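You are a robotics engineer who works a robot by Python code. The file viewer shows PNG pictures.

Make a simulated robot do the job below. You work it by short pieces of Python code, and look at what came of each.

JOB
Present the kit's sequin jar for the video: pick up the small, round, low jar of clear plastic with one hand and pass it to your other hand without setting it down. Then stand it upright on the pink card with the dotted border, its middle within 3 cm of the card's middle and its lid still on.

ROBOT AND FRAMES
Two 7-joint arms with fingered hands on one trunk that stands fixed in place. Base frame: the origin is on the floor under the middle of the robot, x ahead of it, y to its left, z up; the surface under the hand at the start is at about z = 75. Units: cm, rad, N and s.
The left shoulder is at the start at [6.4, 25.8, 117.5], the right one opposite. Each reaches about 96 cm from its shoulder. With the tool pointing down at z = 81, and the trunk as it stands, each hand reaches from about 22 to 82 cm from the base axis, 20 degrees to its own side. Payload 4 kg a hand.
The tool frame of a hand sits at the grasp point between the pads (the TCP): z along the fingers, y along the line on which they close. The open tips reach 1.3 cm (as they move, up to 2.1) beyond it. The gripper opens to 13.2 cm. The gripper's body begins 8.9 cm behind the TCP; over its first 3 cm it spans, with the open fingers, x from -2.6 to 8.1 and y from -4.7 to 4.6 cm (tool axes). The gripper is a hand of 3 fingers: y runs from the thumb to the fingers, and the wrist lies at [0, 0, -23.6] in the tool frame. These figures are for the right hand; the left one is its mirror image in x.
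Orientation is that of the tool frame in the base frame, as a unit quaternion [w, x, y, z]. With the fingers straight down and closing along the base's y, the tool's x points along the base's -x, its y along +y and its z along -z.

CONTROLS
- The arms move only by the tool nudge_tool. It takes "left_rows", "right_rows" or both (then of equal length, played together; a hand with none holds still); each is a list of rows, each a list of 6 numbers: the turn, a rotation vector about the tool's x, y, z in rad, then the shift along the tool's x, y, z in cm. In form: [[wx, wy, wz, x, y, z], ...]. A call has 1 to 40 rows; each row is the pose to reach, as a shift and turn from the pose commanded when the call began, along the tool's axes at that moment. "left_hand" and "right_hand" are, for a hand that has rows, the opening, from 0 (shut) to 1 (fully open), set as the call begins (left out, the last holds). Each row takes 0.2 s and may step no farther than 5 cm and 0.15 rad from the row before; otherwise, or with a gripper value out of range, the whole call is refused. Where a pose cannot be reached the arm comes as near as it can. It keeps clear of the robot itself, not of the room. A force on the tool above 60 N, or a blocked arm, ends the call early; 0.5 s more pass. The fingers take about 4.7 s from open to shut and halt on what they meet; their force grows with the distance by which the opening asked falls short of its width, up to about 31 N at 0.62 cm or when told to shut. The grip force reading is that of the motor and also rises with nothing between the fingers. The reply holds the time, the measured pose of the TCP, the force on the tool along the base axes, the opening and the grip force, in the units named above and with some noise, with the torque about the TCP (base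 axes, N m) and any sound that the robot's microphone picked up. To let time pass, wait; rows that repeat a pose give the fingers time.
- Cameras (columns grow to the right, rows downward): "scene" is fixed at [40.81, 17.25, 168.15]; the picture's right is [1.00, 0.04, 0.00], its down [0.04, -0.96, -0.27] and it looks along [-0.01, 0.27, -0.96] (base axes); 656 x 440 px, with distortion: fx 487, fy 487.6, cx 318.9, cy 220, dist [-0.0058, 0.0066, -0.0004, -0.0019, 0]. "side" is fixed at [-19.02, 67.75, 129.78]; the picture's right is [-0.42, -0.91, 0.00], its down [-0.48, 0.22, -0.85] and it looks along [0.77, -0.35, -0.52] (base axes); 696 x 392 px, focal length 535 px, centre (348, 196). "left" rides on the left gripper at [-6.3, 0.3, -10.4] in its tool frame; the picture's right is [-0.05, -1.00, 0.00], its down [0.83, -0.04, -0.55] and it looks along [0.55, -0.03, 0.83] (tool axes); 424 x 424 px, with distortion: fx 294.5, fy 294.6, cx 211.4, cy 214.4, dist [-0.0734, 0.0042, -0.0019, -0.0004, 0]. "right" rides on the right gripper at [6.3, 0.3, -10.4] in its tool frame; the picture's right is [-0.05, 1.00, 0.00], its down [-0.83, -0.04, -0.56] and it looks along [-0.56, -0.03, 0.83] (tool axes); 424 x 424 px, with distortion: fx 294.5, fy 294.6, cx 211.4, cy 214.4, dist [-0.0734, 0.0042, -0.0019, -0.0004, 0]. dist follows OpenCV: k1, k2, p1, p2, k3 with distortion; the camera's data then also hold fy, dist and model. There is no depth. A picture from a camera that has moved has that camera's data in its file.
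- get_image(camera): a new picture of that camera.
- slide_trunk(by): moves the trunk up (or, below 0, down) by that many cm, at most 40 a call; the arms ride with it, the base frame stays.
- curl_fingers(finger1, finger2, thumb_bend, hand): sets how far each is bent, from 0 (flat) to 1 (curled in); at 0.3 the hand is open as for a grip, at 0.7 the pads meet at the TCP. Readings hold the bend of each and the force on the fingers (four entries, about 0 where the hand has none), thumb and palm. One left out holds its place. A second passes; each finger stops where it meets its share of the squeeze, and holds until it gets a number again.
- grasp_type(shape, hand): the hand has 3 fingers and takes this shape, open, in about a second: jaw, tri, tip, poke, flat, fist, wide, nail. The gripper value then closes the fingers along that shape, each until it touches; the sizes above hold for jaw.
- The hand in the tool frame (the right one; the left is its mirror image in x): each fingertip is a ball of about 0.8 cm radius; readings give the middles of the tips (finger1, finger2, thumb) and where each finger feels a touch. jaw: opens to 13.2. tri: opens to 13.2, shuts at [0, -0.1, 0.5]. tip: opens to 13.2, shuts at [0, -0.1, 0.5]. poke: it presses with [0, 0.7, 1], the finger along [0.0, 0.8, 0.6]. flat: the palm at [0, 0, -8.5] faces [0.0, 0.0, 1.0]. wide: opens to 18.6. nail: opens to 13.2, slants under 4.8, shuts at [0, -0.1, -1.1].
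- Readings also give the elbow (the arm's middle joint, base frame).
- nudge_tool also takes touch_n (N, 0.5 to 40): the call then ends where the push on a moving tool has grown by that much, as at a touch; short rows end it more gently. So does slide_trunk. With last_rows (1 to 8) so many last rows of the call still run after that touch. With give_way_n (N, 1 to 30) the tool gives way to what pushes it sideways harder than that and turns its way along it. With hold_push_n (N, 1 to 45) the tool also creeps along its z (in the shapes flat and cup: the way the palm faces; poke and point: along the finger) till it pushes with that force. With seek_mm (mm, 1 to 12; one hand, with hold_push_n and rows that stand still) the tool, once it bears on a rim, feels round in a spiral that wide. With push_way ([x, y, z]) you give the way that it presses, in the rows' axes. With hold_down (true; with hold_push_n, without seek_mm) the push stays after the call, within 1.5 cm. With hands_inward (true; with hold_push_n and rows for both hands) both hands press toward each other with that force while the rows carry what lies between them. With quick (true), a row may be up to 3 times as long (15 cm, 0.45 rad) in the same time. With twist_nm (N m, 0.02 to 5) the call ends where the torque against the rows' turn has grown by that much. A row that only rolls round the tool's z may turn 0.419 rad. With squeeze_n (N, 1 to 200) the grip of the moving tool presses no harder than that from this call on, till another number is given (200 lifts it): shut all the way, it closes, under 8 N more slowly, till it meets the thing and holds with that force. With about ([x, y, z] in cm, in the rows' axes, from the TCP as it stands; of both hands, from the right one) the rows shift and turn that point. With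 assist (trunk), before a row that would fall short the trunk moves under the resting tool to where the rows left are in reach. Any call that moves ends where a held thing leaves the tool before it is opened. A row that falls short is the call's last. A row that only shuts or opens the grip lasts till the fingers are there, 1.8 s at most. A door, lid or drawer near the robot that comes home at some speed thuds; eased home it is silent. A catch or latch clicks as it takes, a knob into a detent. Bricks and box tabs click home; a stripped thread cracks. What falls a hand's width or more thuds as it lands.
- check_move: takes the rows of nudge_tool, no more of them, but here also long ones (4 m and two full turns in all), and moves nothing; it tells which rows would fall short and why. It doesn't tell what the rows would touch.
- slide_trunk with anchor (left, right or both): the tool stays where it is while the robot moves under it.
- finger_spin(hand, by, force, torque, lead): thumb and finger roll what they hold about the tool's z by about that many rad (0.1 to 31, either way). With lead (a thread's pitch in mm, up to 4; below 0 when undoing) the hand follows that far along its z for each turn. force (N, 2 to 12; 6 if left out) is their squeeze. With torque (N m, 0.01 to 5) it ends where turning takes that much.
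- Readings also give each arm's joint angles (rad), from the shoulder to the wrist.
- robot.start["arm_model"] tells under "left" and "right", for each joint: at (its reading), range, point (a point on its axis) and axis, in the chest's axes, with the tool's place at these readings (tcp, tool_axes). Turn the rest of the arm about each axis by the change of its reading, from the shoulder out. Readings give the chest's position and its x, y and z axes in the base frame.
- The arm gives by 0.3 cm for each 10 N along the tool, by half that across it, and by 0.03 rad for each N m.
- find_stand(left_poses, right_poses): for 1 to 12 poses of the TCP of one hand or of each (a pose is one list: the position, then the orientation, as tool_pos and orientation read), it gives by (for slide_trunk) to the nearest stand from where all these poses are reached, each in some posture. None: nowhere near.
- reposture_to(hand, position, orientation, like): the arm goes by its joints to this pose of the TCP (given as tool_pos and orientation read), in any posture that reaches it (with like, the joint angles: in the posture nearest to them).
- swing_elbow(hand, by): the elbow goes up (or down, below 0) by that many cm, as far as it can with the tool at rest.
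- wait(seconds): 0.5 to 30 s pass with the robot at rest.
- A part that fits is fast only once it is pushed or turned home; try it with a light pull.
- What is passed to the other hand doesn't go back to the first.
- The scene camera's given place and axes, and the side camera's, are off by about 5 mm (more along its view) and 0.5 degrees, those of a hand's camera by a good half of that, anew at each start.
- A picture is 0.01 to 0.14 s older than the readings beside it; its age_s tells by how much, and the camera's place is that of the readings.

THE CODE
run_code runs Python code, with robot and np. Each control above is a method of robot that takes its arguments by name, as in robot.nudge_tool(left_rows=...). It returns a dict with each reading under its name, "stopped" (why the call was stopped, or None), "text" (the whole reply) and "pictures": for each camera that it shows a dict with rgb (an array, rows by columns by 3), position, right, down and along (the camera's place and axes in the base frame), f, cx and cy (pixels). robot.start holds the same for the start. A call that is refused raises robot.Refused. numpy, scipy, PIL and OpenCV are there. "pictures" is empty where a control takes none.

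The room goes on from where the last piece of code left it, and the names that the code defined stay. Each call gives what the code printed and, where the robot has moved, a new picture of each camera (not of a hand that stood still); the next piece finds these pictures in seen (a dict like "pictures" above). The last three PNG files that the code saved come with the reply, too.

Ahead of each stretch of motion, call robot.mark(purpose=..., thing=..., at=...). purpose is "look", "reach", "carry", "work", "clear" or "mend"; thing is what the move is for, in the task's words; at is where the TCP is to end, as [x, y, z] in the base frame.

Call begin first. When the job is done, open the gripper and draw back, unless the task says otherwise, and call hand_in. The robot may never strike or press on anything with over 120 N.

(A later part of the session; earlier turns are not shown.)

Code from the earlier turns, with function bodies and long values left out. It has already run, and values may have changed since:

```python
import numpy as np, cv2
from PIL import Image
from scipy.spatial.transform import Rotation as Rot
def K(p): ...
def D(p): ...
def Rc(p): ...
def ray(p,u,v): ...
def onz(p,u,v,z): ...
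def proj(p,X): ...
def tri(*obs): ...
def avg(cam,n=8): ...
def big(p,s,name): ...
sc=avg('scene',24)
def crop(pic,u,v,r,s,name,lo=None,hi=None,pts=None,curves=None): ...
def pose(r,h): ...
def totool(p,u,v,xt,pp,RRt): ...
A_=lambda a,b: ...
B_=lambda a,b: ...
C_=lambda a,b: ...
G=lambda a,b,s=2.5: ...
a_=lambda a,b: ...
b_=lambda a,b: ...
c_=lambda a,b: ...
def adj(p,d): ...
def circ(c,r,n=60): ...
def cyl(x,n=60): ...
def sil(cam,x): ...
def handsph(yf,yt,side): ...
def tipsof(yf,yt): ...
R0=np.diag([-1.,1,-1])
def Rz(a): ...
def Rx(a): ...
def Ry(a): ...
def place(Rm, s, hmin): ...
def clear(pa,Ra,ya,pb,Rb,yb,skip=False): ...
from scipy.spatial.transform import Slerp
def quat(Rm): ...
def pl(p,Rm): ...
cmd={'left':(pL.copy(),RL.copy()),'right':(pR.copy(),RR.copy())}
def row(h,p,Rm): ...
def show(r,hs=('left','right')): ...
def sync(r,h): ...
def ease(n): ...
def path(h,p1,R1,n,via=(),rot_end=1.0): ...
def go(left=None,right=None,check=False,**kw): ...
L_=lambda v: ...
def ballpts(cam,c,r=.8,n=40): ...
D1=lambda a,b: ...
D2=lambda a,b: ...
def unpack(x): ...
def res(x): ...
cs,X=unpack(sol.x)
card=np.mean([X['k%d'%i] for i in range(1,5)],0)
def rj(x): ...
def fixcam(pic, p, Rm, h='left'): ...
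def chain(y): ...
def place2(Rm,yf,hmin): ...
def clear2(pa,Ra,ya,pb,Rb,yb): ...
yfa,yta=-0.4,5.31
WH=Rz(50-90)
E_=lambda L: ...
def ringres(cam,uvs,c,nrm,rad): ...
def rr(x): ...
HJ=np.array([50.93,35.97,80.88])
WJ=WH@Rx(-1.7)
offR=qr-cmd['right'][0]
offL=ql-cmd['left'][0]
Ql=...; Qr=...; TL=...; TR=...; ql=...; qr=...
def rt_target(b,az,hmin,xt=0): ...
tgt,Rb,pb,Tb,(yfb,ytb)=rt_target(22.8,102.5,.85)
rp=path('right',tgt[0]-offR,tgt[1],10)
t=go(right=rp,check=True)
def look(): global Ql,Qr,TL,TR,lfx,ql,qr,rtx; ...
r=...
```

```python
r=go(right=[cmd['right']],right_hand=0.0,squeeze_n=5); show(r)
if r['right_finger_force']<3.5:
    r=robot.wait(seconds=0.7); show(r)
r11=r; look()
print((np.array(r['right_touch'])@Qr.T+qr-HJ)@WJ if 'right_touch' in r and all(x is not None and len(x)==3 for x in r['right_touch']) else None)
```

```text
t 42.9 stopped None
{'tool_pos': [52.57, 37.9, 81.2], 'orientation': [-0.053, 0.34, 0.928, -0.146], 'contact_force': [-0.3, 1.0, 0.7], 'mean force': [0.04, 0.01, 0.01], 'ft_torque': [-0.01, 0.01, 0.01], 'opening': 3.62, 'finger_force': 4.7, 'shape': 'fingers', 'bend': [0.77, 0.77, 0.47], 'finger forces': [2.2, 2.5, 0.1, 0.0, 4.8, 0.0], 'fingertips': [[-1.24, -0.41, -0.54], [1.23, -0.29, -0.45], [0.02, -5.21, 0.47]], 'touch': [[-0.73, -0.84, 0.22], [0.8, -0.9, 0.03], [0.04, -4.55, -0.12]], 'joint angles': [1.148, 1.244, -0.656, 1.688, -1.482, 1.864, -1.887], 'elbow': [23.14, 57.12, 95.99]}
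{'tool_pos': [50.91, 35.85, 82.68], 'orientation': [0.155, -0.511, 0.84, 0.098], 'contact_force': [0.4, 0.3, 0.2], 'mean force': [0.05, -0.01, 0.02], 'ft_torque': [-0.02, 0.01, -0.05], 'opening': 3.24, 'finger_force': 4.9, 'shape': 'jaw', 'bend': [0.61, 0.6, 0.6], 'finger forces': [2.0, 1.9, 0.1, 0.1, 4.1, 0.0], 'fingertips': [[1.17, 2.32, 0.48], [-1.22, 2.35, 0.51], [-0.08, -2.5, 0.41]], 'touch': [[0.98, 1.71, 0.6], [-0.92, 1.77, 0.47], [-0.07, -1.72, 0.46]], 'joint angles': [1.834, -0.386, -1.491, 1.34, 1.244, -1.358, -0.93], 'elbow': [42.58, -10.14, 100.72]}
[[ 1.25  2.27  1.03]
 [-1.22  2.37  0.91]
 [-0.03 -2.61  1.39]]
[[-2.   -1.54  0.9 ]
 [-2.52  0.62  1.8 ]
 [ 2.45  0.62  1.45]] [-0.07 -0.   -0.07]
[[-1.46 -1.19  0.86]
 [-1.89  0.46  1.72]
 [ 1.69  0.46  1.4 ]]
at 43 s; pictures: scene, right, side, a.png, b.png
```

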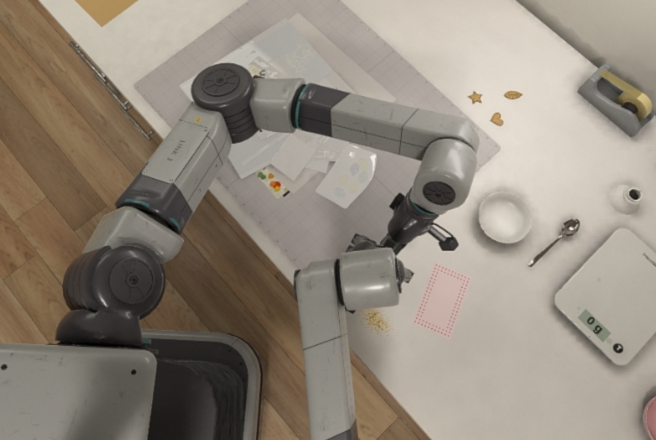

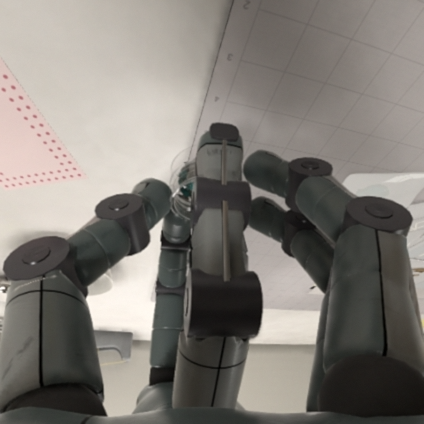

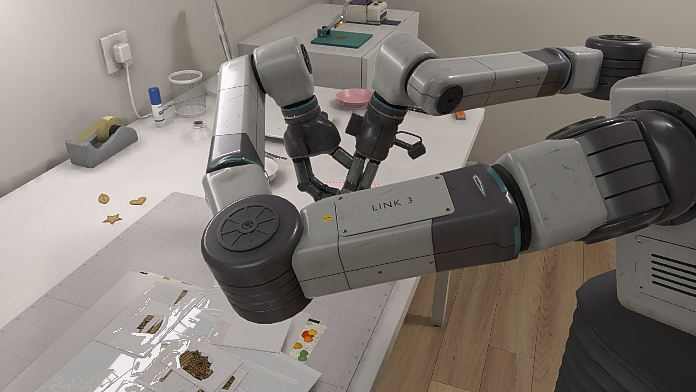

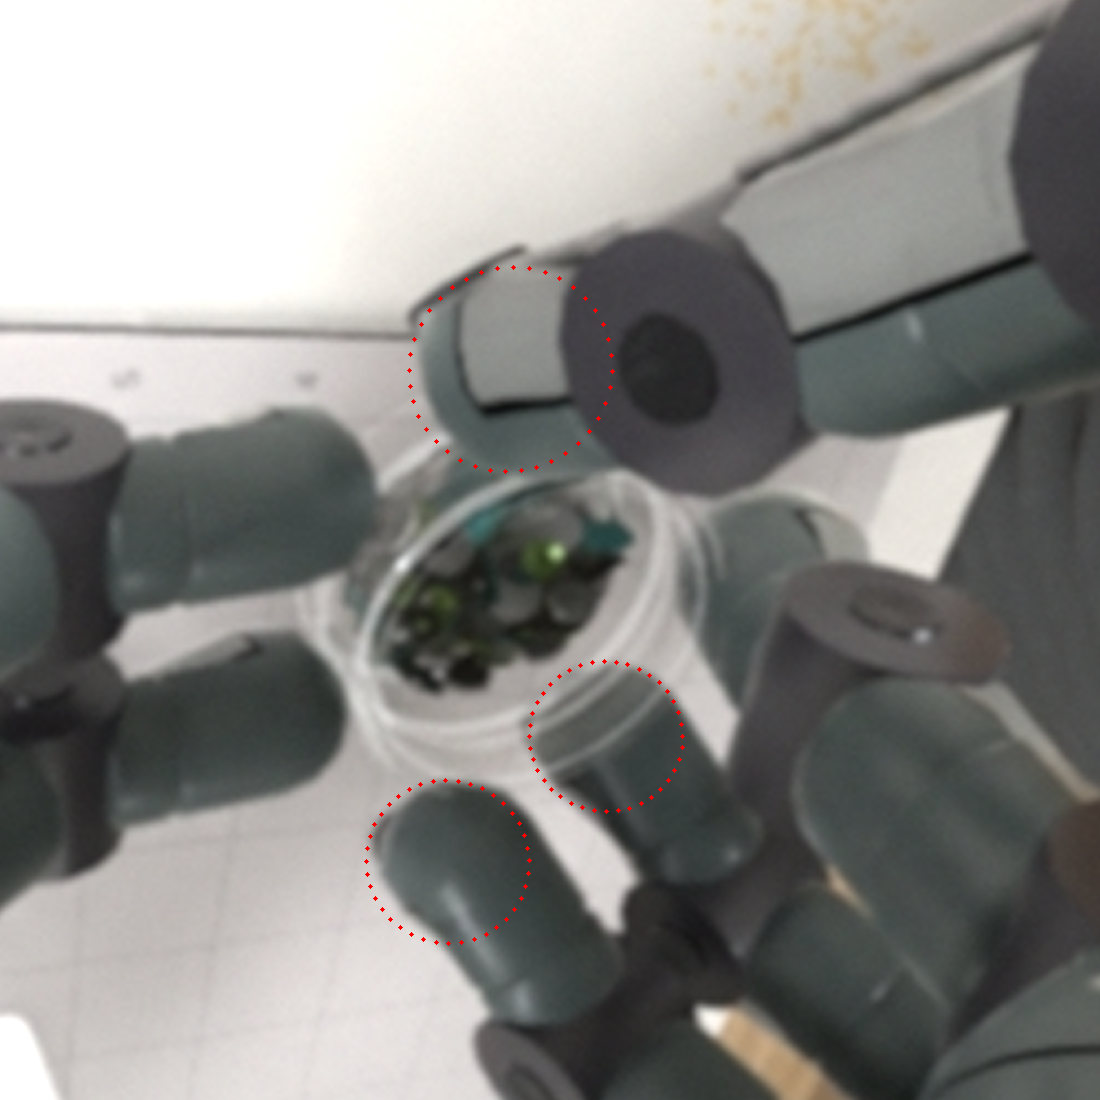

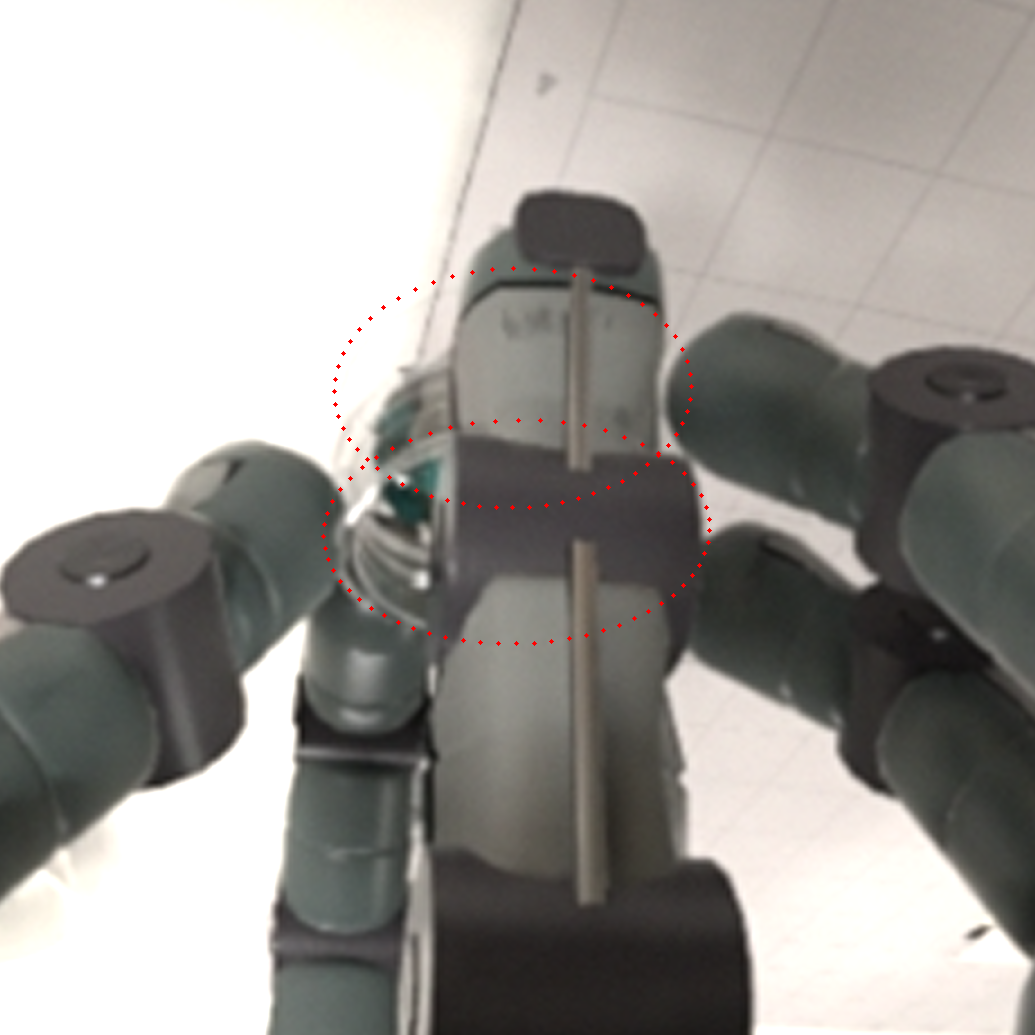

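```python
JinR=(Qr.T@(HJ-qr),Qr.T@WJ)
def jarclear(p,Q,y,side,c=None,Wj=None):
    c=HJ if c is None else c; Wj=WJ if Wj is None else Wj
    a,_=handsph(*y,side); P_=(a[:,:3]@Q.T+p-c)@Wj
    dr=np.maximum(np.linalg.norm(P_[:,:2],axis=1)-1.8,0); dz=np.maximum(np.maximum(P_[:,2]-1.85,-P_[:,2]),0)
    return round(float((np.hypot(dr,dz)-a[:,3]).min()),2)
p0,Q0=cmd['left']
lout=path('left',p0+WJ@[0,13,7],Q0,14,via=[p0+WJ@[0,3,4.5]])
print([(min(c[0] for c in clear2(a[0]+offL,a[1],(.3,6.5),qr,Qr,(2.33,2.5))),jarclear(a[0]+offL,a[1],(.3,6.5),-1)) for a in lout])
print(go(left=lout,check=True))
robot.mark(purpose='clear',thing='sequin jar, passed to the right hand',at=L_(lout[-1][0]))
r=robot.curl_fingers(finger1=0.73,finger2=0.73,thumb_bend=0.37,hand='left'); show(r); look()
```

```text
[(1.08, 0.49), (1.22, 0.74), (1.32, 0.73), (1.32, 0.87), (1.37, 1.51), (1.59, 2.29), (2.36, 3.06), (3.37, 3.81), (4.49, 4.84), (5.7, 6.04), (6.96, 7.24), (8.04, 8.27), (8.77, 8.98), (9.04, 9.24)]
every row is in reach
left fingertips at the last pose, as now bent (base frame): [[61.9, 47.0, 88.4], [60.1, 48.6, 88.3], [57.8, 44.1, 88.9]]
t 44.2 stopped None
{'tool_pos': [52.57, 37.9, 81.2], 'orientation': [-0.053, 0.34, 0.928, -0.146], 'contact_force': [0.4, 0.1, 0.9], 'mean force': [-0.06, 0.0, -0.25], 'ft_torque': [0.0, -0.02, 0.03], 'opening': 4.77, 'finger_force': 0.1, 'shape': 'fingers', 'bend': [0.75, 0.75, 0.41], 'finger forces': [0.0, 0.0, 0.0, 0.0, 0.1, 0.1], 'fingertips': [[-1.29, -0.01, -0.16], [1.23, 0.01, -0.12], [0.03, -6.15, 0.38]], 'joint angles': [1.148, 1.244, -0.656, 1.688, -1.482, 1.864, -1.887], 'elbow': [23.17, 57.44, 96.02]}
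{'tool_pos': [50.89, 35.86, 82.69], 'orientation': [0.156, -0.511, 0.84, 0.098], 'contact_force': [0.6, 0.1, 0.2], 'mean force': [0.16, 0.13, -0.12], 'ft_torque': [0.01, 0.01, 0.0], 'opening': 3.18, 'finger_force': 4.9, 'shape': 'jaw', 'bend': [0.61, 0.6, 0.6], 'finger forces': [1.8, 1.8, 0.0, 0.0, 3.8, 0.0], 'fingertips': [[1.17, 2.32, 0.48], [-1.22, 2.35, 0.51], [-0.08, -2.5, 0.41]], 'touch': [[1.01, 1.74, 0.61], [-0.79, 1.86, 0.49], [-0.12, -1.75, 0.5]], 'joint angles': [1.834, -0.386, -1.491, 1.34, 1.244, -1.358, -0.93], 'elbow': [42.79, -9.99, 100.85]}
[[ 1.31  2.55  0.55]
 [-1.21  2.57  0.51]
 [-0.04 -3.49  1.74]]
[[-2.03 -1.54  0.91]
 [-2.54  0.61  1.81]
 [ 2.43  0.61  1.46]] [-0.05  0.02 -0.1 ]
at 44 s; pictures: scene, left, side, a.png, b.png
```

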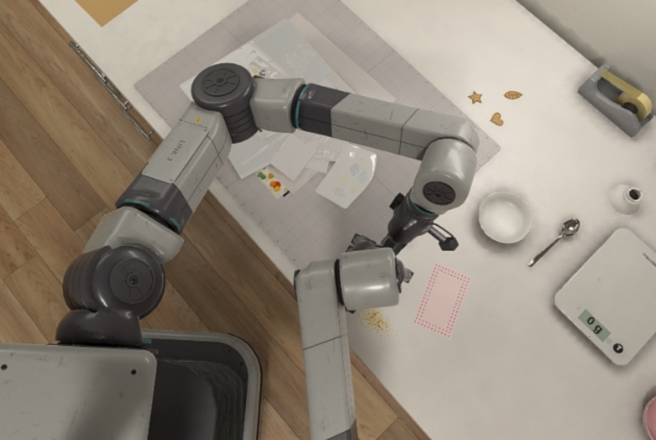

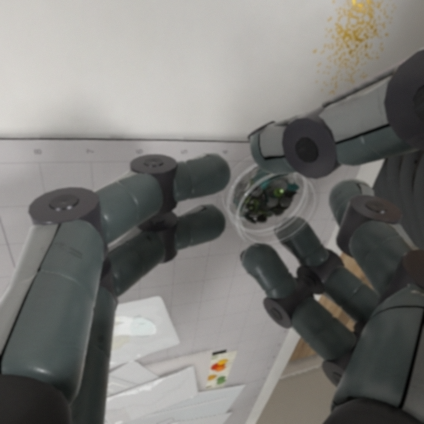

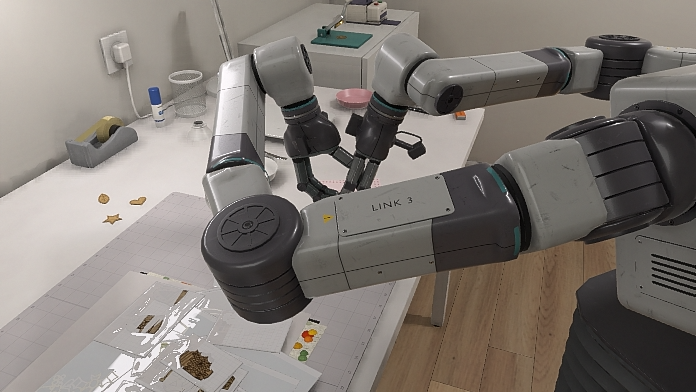

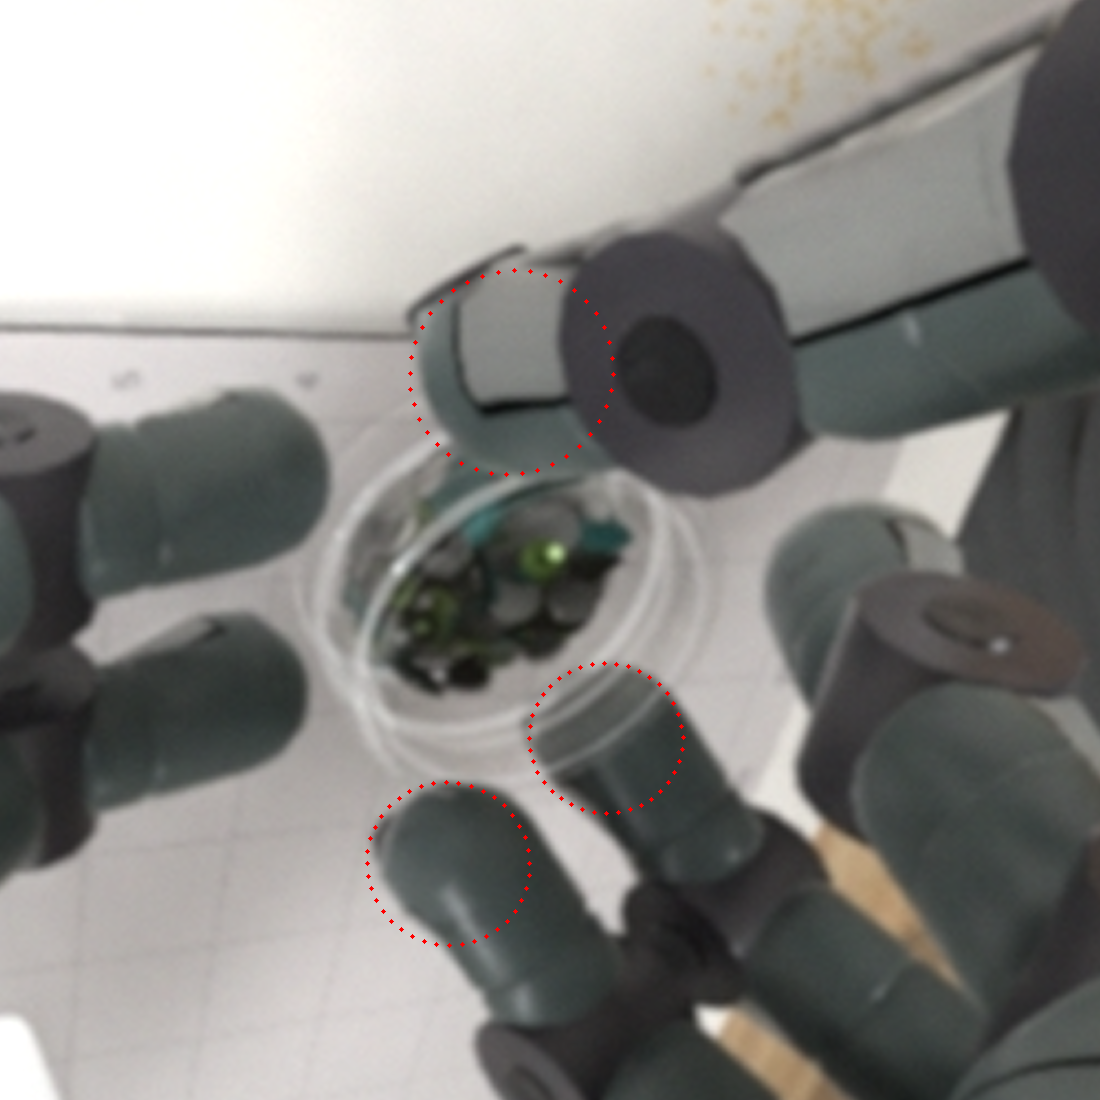

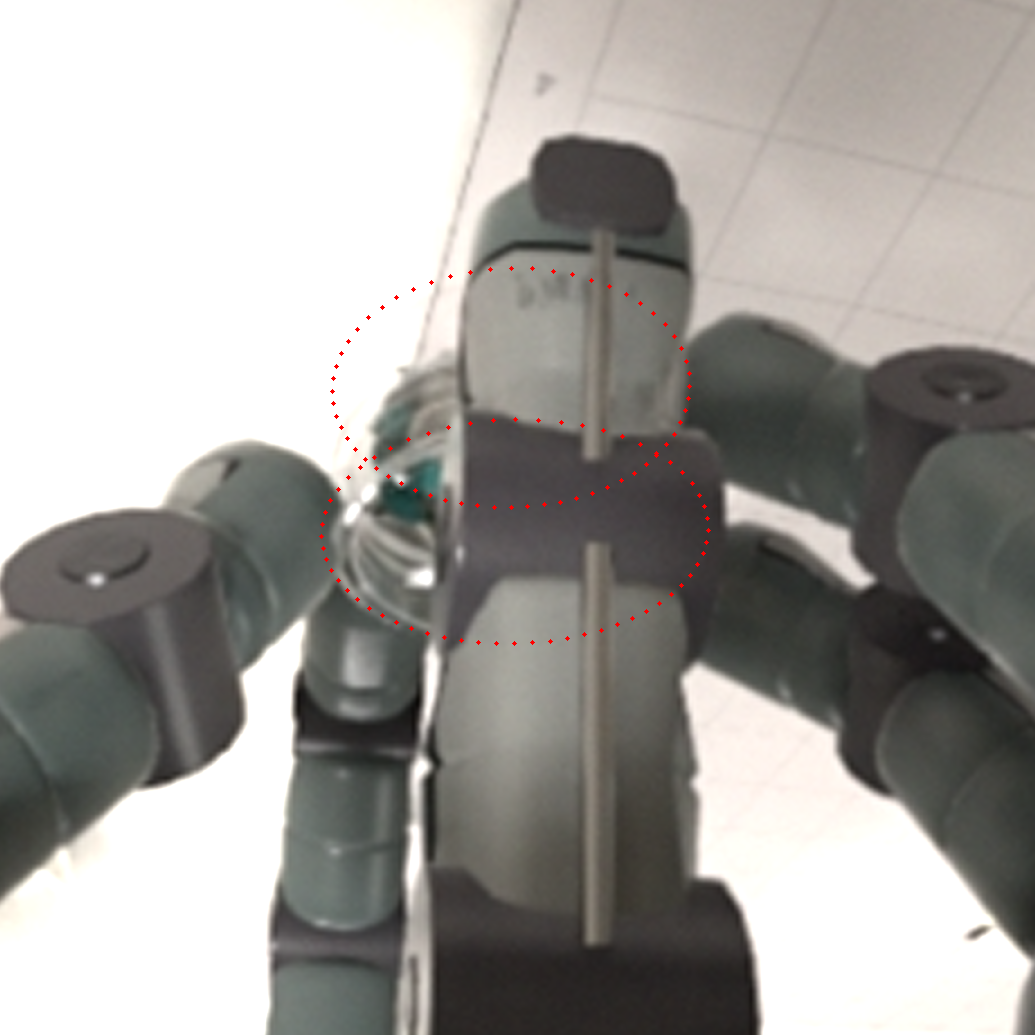

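```python
p0,Q0=cmd['left']
lout=path('left',p0+WJ@[-0.5,10,6],Q0,12,via=[p0+WJ@[0,2.5,4]])
print([(min(c[0] for c in clear2(a[0]+offL,a[1],(0,6.15),qr,Qr,(2.33,2.5))),jarclear(a[0]+offL,a[1],(0,6.15),-1)) for a in lout])
t=go(left=lout,check=True); print(t)
assert 'every row' in t
robot.mark(purpose='clear',thing='sequin jar, passed to the right hand',at=L_(lout[-1][0]))
r=go(left=lout); show(r)
assert r['stopped'] is None and r['right_finger forces'][4]>2.5
WP=Rz(45-90)
Qp=WP@JinR[1].T; pput=card-Qp@JinR[0]; print(pput)
n=15
rp=path('right',pput-offR+[0,0,1.6],Qp,n,via=[pput+[-1,0.5,6]])
lp=path('left',np.array([53,57,93.]),Rz(65-90)@Rx(-5)@R0,n)
t=go(left=lp+[lp[-1]],right=rp+[(pput-offR-[0,0,.4],Qp)],check=True); print(t)
if 'every row' in t:
    robot.mark(purpose='carry',thing='sequin jar to the pink card',at=L_(pput))
    r=go(left=lp,right=rp,left_hand=1.0); show(r); r13=r
```

```text
[(0.81, 0.29), (1.0, 0.56), (1.24, 0.46), (1.26, 0.9), (1.34, 1.68), (1.72, 2.45), (2.64, 3.17), (3.71, 3.92), (4.77, 4.85), (5.69, 5.73), (6.36, 6.38), (6.62, 6.62)]
every row is in reach
left fingertips at the last pose, as now bent (base frame): [[59.7, 45.2, 87.0], [57.9, 46.8, 87.0], [55.0, 41.4, 88.4]]
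t 47.1 stopped None
{'tool_pos': [58.75, 46.0, 86.93], 'orientation': [-0.057, 0.339, 0.928, -0.146], 'contact_force': [-0.9, -1.0, 0.1], 'ft_torque': [0.03, 0.01, 0.0], 'opening': 5.74, 'finger_force': 0.0, 'shape': 'fingers', 'bend': [0.73, 0.73, 0.38], 'finger forces': [0.1, 0.1, 0.0, 0.0, 0.0, 0.0], 'fingertips': [[-1.2, 0.32, 0.0], [1.19, 0.21, 0.06], [-0.05, -6.82, 0.41]], 'joint angles': [1.585, 1.18, -0.956, 1.299, -1.513, 2.0, -2.128], 'elbow': [27.57, 56.28, 99.43]}
{'tool_pos': [50.82, 35.86, 82.7], 'orientation': [0.156, -0.511, 0.84, 0.098], 'contact_force': [0.2, -0.3, -0.1], 'ft_torque': [0.01, -0.01, 0.0], 'opening': 3.18, 'finger_force': 5.2, 'shape': 'jaw', 'bend': [0.61, 0.6, 0.6], 'finger forces': [1.9, 1.7, 0.0, 0.0, 3.7, 0.1], 'fingertips': [[1.17, 2.32, 0.48], [-1.22, 2.35, 0.51], [-0.08, -2.5, 0.41]], 'touch': [[1.01, 1.64, 0.59], [-0.9, 1.88, 0.57], [-0.09, -1.77, 0.49]], 'joint angles': [1.834, -0.384, -1.491, 1.346, 1.244, -1.358, -0.929], 'elbow': [42.3, -10.07, 100.54]}
[63.67 29.49 76.74]
every row is in reach
left fingertips at the last pose, as now bent (base frame): [[54.2, 56.6, 92.8], [52.0, 57.6, 92.8], [50.1, 50.6, 93.1]]
right fingertips at the last pose, as now bent (base frame): [[61.2, 30.0, 75.3], [62.3, 31.9, 76.3], [65.8, 28.3, 75.9]]
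t 50.5 stopped None
{'tool_pos': [53.03, 56.84, 93.02], 'orientation': [-0.013, 0.218, 0.975, -0.043], 'contact_force': [0.2, 0.2, 0.8], 'ft_torque': [0.0, 0.01, 0.02], 'opening': 13.2, 'finger_force': 0.1, 'shape': 'jaw', 'bend': [0.3, 0.3, 0.29], 'finger forces': [0.1, 0.0, 0.0, 0.0, 0.1, 0.1], 'fingertips': [[-1.15, 7.44, 0.51], [1.23, 7.33, 0.54], [-0.01, -7.53, 0.42]], 'joint angles': [1.613, 1.463, -0.881, 1.424, -1.585, 1.988, -2.047], 'elbow': [18.6, 59.34, 103.41]}
{'tool_pos': [63.67, 29.37, 78.28], 'orientation': [0.171, -0.473, 0.86, 0.093], 'contact_force': [-0.4, -0.1, -0.5], 'ft_torque': [-0.02, 0.01, 0.0], 'opening': 3.18, 'finger_force': 5.0, 'shape': 'jaw', 'bend': [0.61, 0.6, 0.6], 'finger forces': [2.1, 1.7, 0.0, 0.1, 3.6, 0.0], 'fingertips': [[1.17, 2.32, 0.48], [-1.22, 2.35, 0.51], [-0.08, -2.5, 0.41]], 'touch': [[0.99, 1.71, 0.56], [-0.93, 1.8, 0.48], [-0.14, -1.83, 0.57]], 'joint angles': [1.773, -0.258, -1.511, 1.189, 1.227, -1.25, -1.114], 'elbow': [44.04, -14.0, 98.3]}
at 50 s; pictures: scene, right, left, side
```

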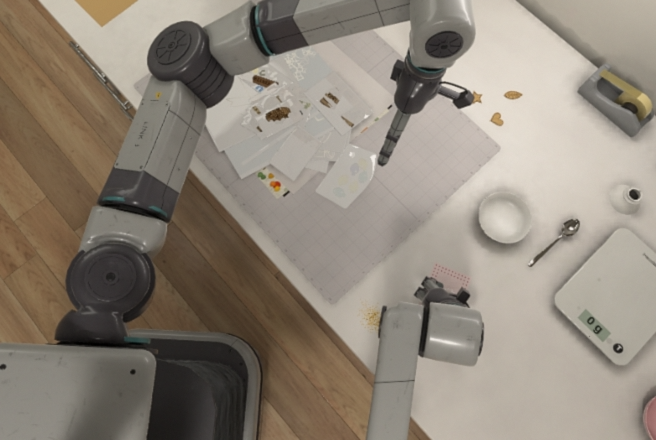

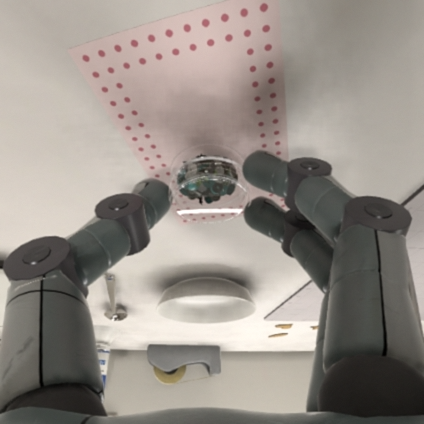

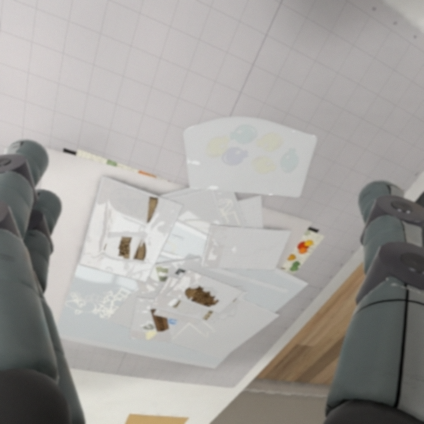

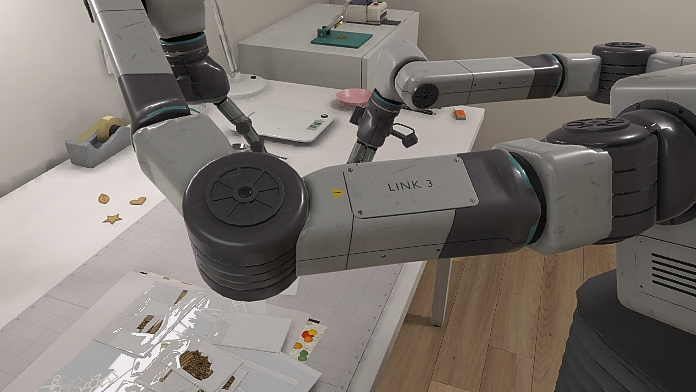

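```python
rt13=dict(seen['right']); qr,Qr=pose(r13,'right')
ra=dict(rt13); ra['cx']-=4.5; ra['cy']-=5
c=qr+Qr@JinR[0]; print(c,card)
ks=np.array([X['k%d'%i] for i in range(1,5)]+[card])
crop(ra,190,125,130,4.2,'a.png',0,220,np.vstack([proj(ra,ks)]))
crop(ra,208,185,65,8,'b.png',40,220,np.vstack([sil(ra,np.r_[c,1.78,1.78,0,0])[0][::2],proj(ra,circ(c+[0,0,.71],1.74,30))]))
print(onz(ra,86,58,card[2]),onz(ra,264,7,card[2]),X['k2'],X['k1'])
```

```text
[63.73 29.51 76.48] [63.74 29.65 74.94]
[64.84 23.39 74.94] [58.76 25.68 74.94] [64.78 22.96 74.94] [58.59 25.32 74.94]
at 50 s; pictures: a.png, b.png
```

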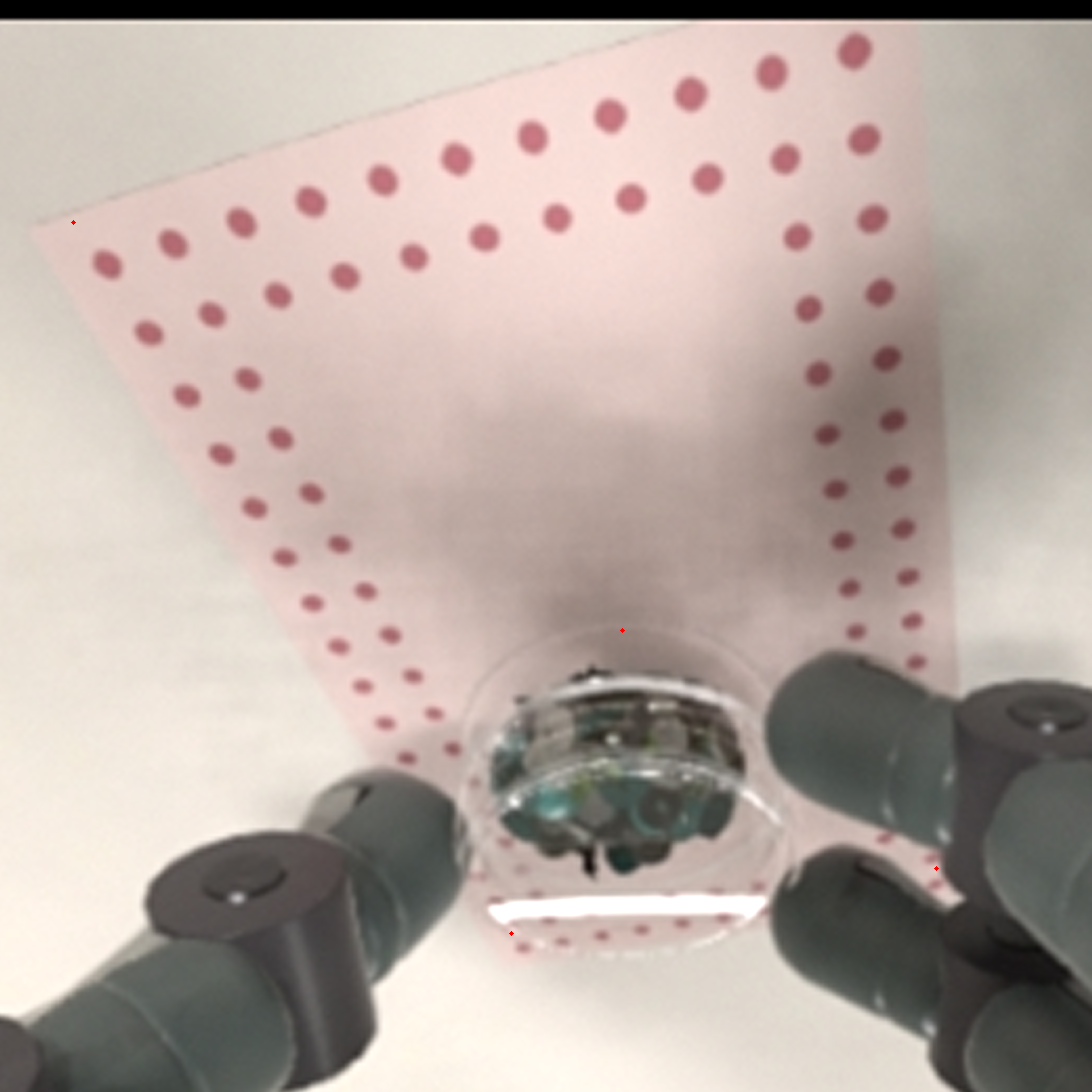

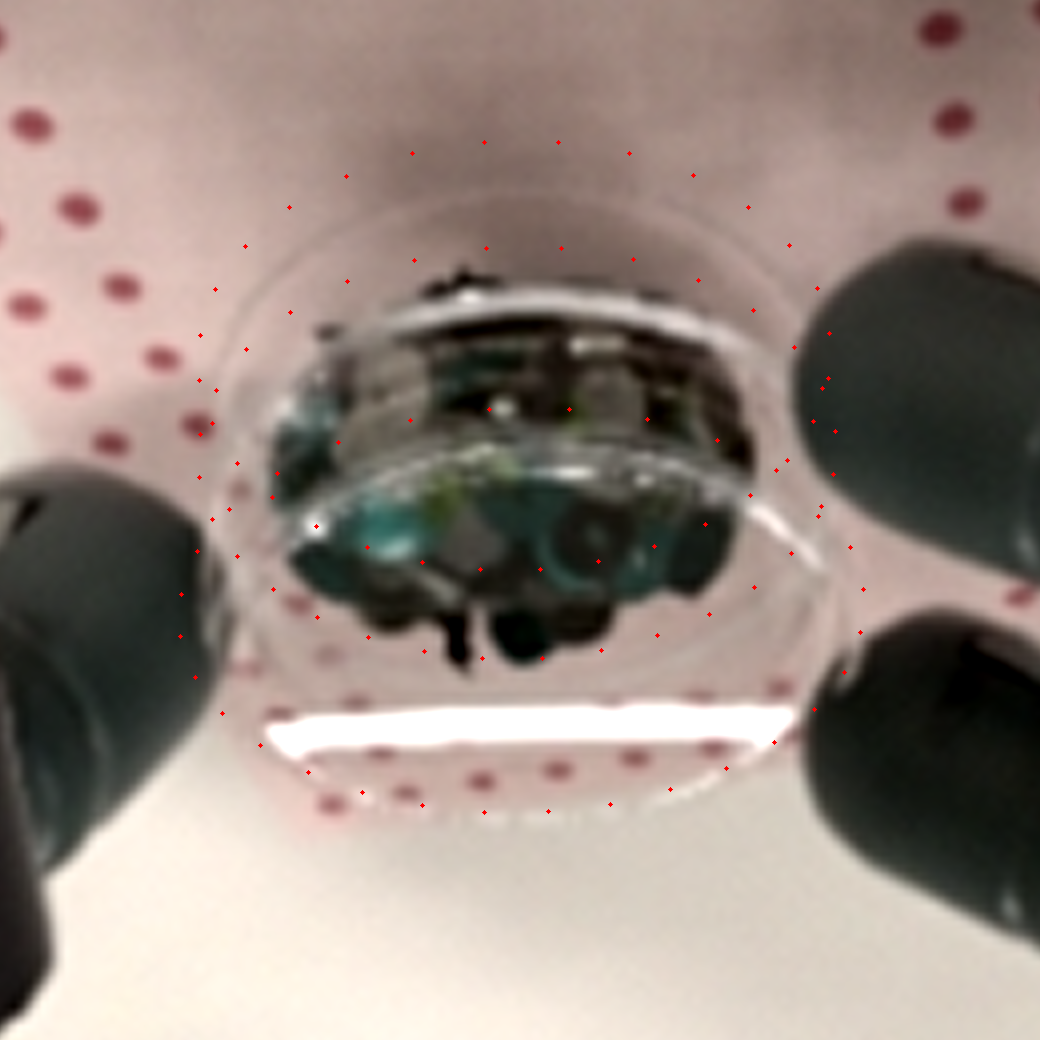

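```python
card2=np.array([63.83,29.95,74.94])
d=WP@np.array([-2.03,-1.54,0]);d/=np.linalg.norm(d)
Qp2=Rot.from_rotvec(np.cross(d,[0,0,1])*np.radians(2.5)).as_matrix()@Qp
offR=qr-cmd['right'][0]
pput=card2-Qp2@JinR[0]
print(pput,(np.array(r13['right_fingertips'])@Qp2.T+pput)[:,2]-74.94)
a=pput-offR
sl=Slerp([0,1],Rot.from_matrix([cmd['right'][1],Qp2])); p0=cmd['right'][0]
rp=[(p0+(a+[0,0,.55]-p0)*s,sl(s).as_matrix()) for s in (.2,.5,.8,1)]+[(a+[0,0,z],Qp2) for z in np.arange(.47,-.5,-.07)]
t=go(right=rp,check=True);print(t)
if 'every row' in t:
    robot.mark(purpose='carry',thing='sequin jar to the pink card',at=L_(pput))
    r=go(right=rp,touch_n=1.5); print(r['text']); r14=r
    qr,Qr=pose(r,'right'); print('jar base',qr+Qr@JinR[0])
    rt14=avg('right',2); crop(rt14,208,185,100,5,'a.png',0,220)
```

```text
[63.84 29.78 76.74] [1.01 1.87 1.35]
every row is in reach
right fingertips at the last pose, as now bent (base frame): [[61.3, 30.4, 75.5], [62.5, 32.3, 76.3], [66.0, 28.7, 75.8]]
time_s: 52.7
left_tool_pos: [53.03, 56.84, 93.0]
left_orientation: [-0.013, 0.218, 0.975, -0.043]
left_contact_force: [-0.2, 0.6, 1.0]
left_ft_torque: [0.02, 0.01, -0.01]
left_opening: 13.2
left_finger_force: 0.1
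left_shape: jaw
left_bend: [0.3, 0.3, 0.29]
left_finger forces: [0.0, 0.0, 0.0, 0.0, 0.1, 0.0]
left_fingertips: [[-1.15, 7.44, 0.51], [1.23, 7.33, 0.54], [-0.01, -7.53, 0.42]]
left_joint angles: [1.613, 1.463, -0.881, 1.424, -1.587, 1.988, -2.047]
left_elbow: [18.6, 59.34, 103.41]
right_tool_pos: [63.85, 30.06, 77.09]
right_orientation: [0.155, -0.471, 0.862, 0.107]
right_contact_force: [-0.6, -0.3, 1.3]
right_ft_torque: [0.0, -0.02, 0.0]
right_opening: 3.18
right_finger_force: 5.4
right_shape: jaw
right_bend: [0.61, 0.61, 0.6]
right_finger forces: [1.9, 2.2, 0.0, 0.0, 3.9, 0.0]
right_fingertips: [[1.17, 2.32, 0.48], [-1.22, 2.35, 0.51], [-0.08, -2.5, 0.41]]
right_touch: [[0.98, 1.71, 0.57], [-0.93, 1.79, 0.48], [-0.11, -1.76, 0.55]]
right_joint angles: [1.752, -0.29, -1.499, 1.115, 1.258, -1.241, -1.159]
right_elbow: [43.88, -13.06, 98.22]
right joints allow a turn about the tool's z of: [4.189, -1.745]
trunk travel left (down, up): [-9.1, 37.1]
chest position: [9.03, 0.34, 104.47]
chest axes: [[0.9375, -0.0011, -0.3479], [0.0, 1.0, -0.0032], [0.3479, 0.003, 0.9375]]
stopped in row 9 (right hand): the force on the tool changed by as much as was asked; the commanded pose now lies on the row's line, as far along as the tool got
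jar base [63.84 30.22 75.29]
at 53 s; pictures: scene, right, side, a.png
```

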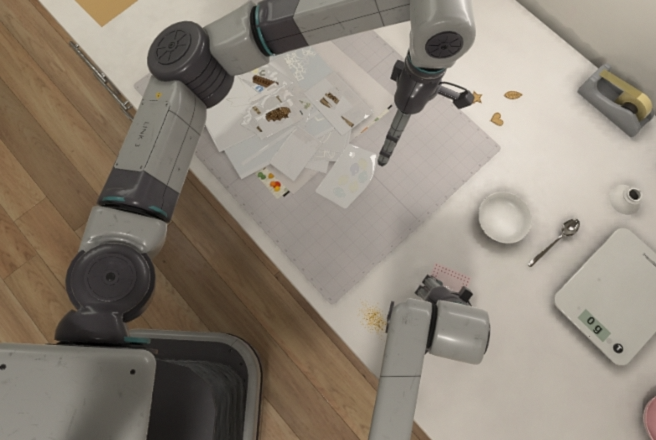

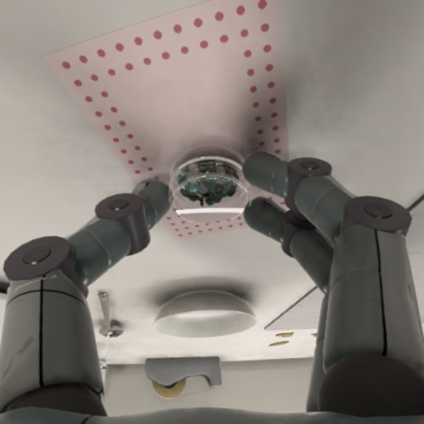

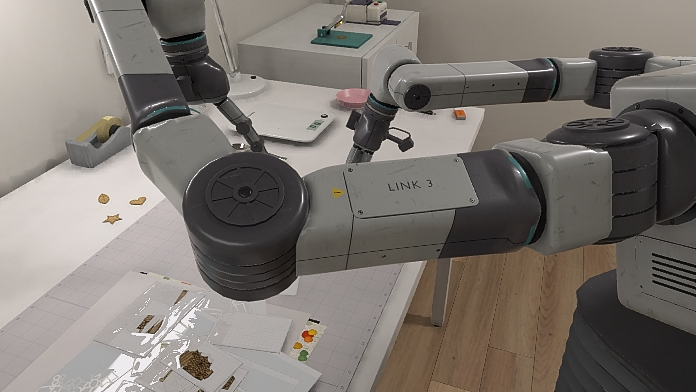

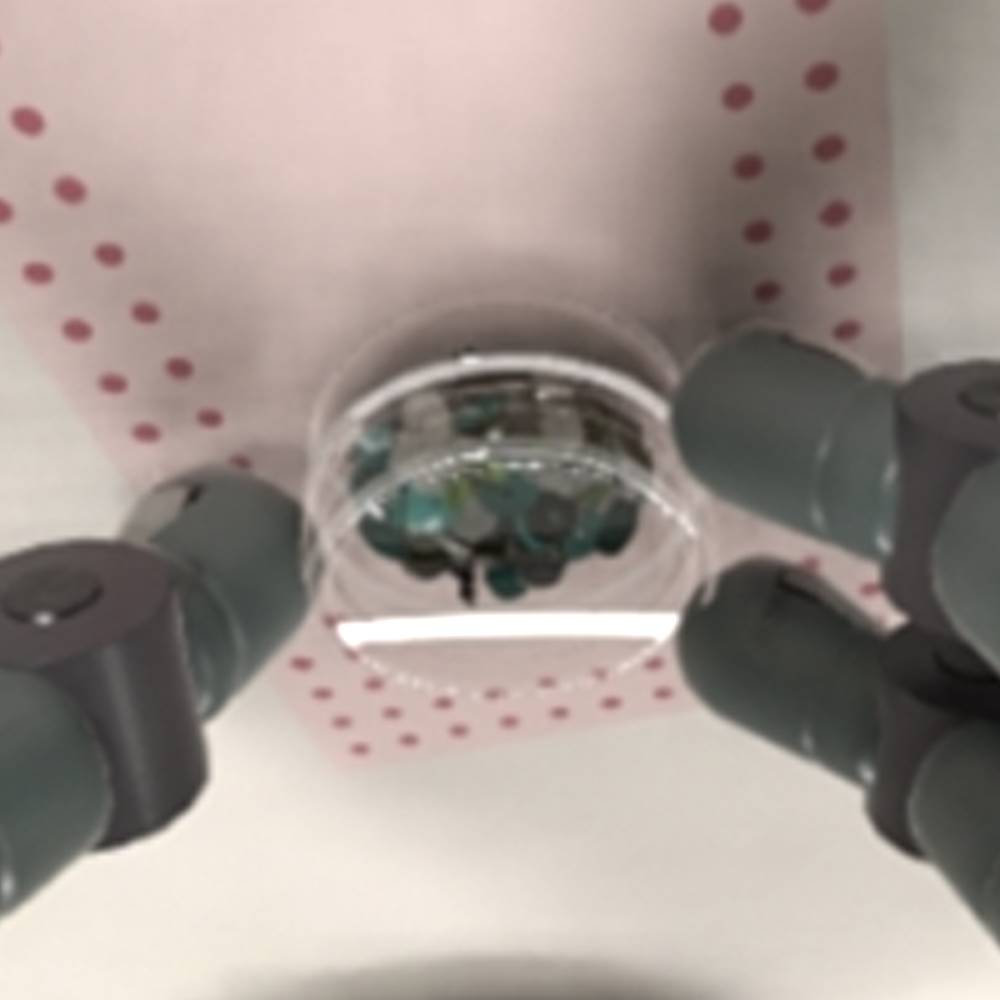

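```python
r=robot.wait(seconds=0.5); show(r,['right'])
# height of the card from its dots in the two last pictures
def dots(pic):
    a=np.asarray(pic['rgb'],np.float32); m=((a[...,0]-a[...,1])/(a[...,0]+1)>0.25).astype(np.uint8)
    n,lab,st,ce=cv2.connectedComponentsWithStats(m); return ce[1:][st[1:,4]>3]
def near(ce,uv): return ce[np.linalg.norm(ce-uv,axis=1).argmin()]
ce=dots(rt14); k2=near(ce,(66,65)); k1=near(ce,(263,4)); k3=np.array([108+360/5,85+749/5])
for z in (74.8,75,75.2,75.4):
    A,B,C=[onz(rt14,*k,z) for k in (k1,k2,k3)]; print(z,np.linalg.norm(A-B),np.linalg.norm(B-C),(A+C)/2)
print(np.linalg.norm(X['k1']-X['k2']),np.linalg.norm(X['k3']-X['k2']))
```

```text
t 53.2 stopped None
{'tool_pos': [63.85, 30.07, 77.09], 'orientation': [0.155, -0.471, 0.862, 0.107], 'contact_force': [-0.9, 0.4, 0.8], 'mean force': [-0.45, -0.21, 0.96], 'ft_torque': [0.02, -0.04, -0.01], 'opening': 3.18, 'finger_force': 5.0, 'shape': 'jaw', 'bend': [0.61, 0.61, 0.6], 'finger forces': [1.9, 2.0, 0.0, 0.0, 4.0, 0.1], 'fingertips': [[1.17, 2.32, 0.48], [-1.22, 2.35, 0.51], [-0.08, -2.5, 0.41]], 'touch': [[0.99, 1.78, 0.62], [-0.88, 1.77, 0.52], [-0.11, -1.76, 0.45]], 'joint angles': [1.752, -0.29, -1.499, 1.115, 1.258, -1.241, -1.159], 'elbow': [43.88, -13.06, 98.22]}
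74.8 6.483014337469104 11.432252620636064 [63.95 29.68 74.8 ]
75 6.348790438142612 11.195560019794735 [63.84 29.51 75.  ]
75.2 6.214566538816132 10.958867418953409 [63.73 29.34 75.2 ]
75.4 6.080342639489644 10.722174818112071 [63.62 29.18 75.4 ]
6.622173034392784 11.75741625798703
at 53 s; pictures: scene, side
```

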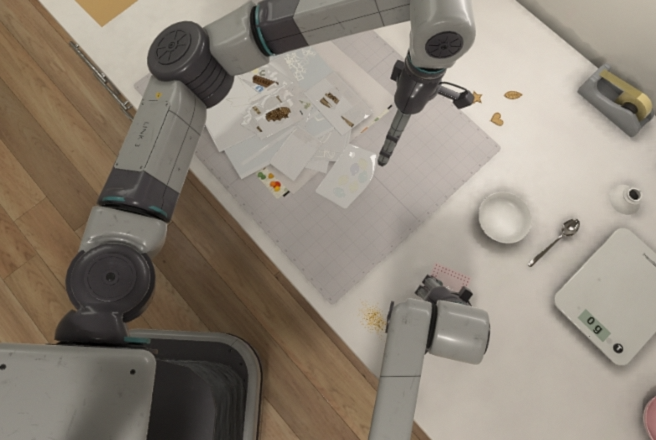

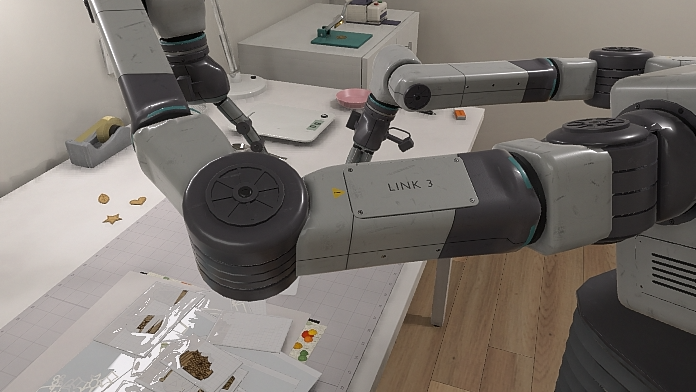

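```python
p0,Q0=cmd['right']
end=np.array([55,14,91.])
robot.mark(purpose='clear',thing='sequin jar on the pink card',at=L_(end))
print(go(right=path('right',end,Q0,16,via=[p0+[-.5,-1,11]]),check=True))
r=go(right=[(p0+[0,0,z],Q0) for z in (0,0.02,0.06,0.12)],right_hand=0.4); show(r,['right'])
if r['right_opening']>4.2 and r['stopped'] is None:
    r=go(right=path('right',end,Q0,16,via=[p0+[-.5,-1,11]]),right_hand=1.0); show(r)
    scF=avg('scene',8); rtF=avg('right',4)
    crop(scF,442,300,45,10,'a.png',40,220)
    u,v=proj(rtF,card)[0]; print(u,v); crop(rtF,round(u),round(v),55,8,'b.png',20,230)
    Image.fromarray(np.hstack([sc['rgb'],scF['rgb']]).astype(np.uint8)).save('c.png')
```

```text
every row is in reach
right fingertips at the last pose, as now bent (base frame): [[52.5, 14.3, 90.1], [53.7, 16.2, 91.0], [57.2, 12.6, 90.5]]
t 55.3 stopped None
{'tool_pos': [63.69, 29.98, 77.19], 'orientation': [0.155, -0.471, 0.862, 0.107], 'contact_force': [0.8, -1.0, 0.0], 'ft_torque': [-0.01, 0.02, 0.01], 'opening': 5.22, 'finger_force': 0.1, 'shape': 'jaw', 'bend': [0.54, 0.54, 0.54], 'finger forces': [0.1, 0.0, 0.1, 0.0, 0.0, 0.0], 'fingertips': [[1.22, 3.41, 0.48], [-1.17, 3.47, 0.58], [-0.06, -3.49, 0.3]], 'joint angles': [1.754, -0.288, -1.497, 1.119, 1.258, -1.243, -1.157], 'elbow': [43.88, -13.06, 98.22]}
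t 58.8 stopped None
{'tool_pos': [53.04, 56.83, 93.0], 'orientation': [-0.013, 0.218, 0.975, -0.043], 'contact_force': [0.9, -0.8, -0.2], 'ft_torque': [-0.01, -0.01, -0.01], 'opening': 13.2, 'finger_force': 0.2, 'shape': 'jaw', 'bend': [0.3, 0.3, 0.29], 'finger forces': [0.0, 0.0, 0.0, 0.0, 0.1, 0.0], 'fingertips': [[-1.15, 7.44, 0.51], [1.23, 7.33, 0.54], [-0.01, -7.53, 0.42]], 'joint angles': [1.613, 1.463, -0.881, 1.421, -1.587, 1.986, -2.049], 'elbow': [18.6, 59.34, 103.41]}
{'tool_pos': [54.98, 13.65, 91.03], 'orientation': [0.155, -0.471, 0.862, 0.107], 'contact_force': [-0.1, -0.5, 0.6], 'ft_torque': [-0.01, -0.01, 0.02], 'opening': 13.15, 'finger_force': 0.2, 'shape': 'jaw', 'bend': [0.3, 0.3, 0.28], 'finger forces': [0.1, 0.1, 0.1, 0.0, 0.1, 0.0], 'fingertips': [[1.18, 7.43, 0.48], [-1.21, 7.42, 0.49], [-0.06, -7.51, 0.5]], 'joint angles': [1.847, 0.23, -1.283, 1.946, 1.388, -1.532, -0.887], 'elbow': [45.97, -30.55, 101.47]}
221.4389817963251 187.30494956899128
at 59 s; pictures: scene, right, side, a.png, b.png, c.png
```

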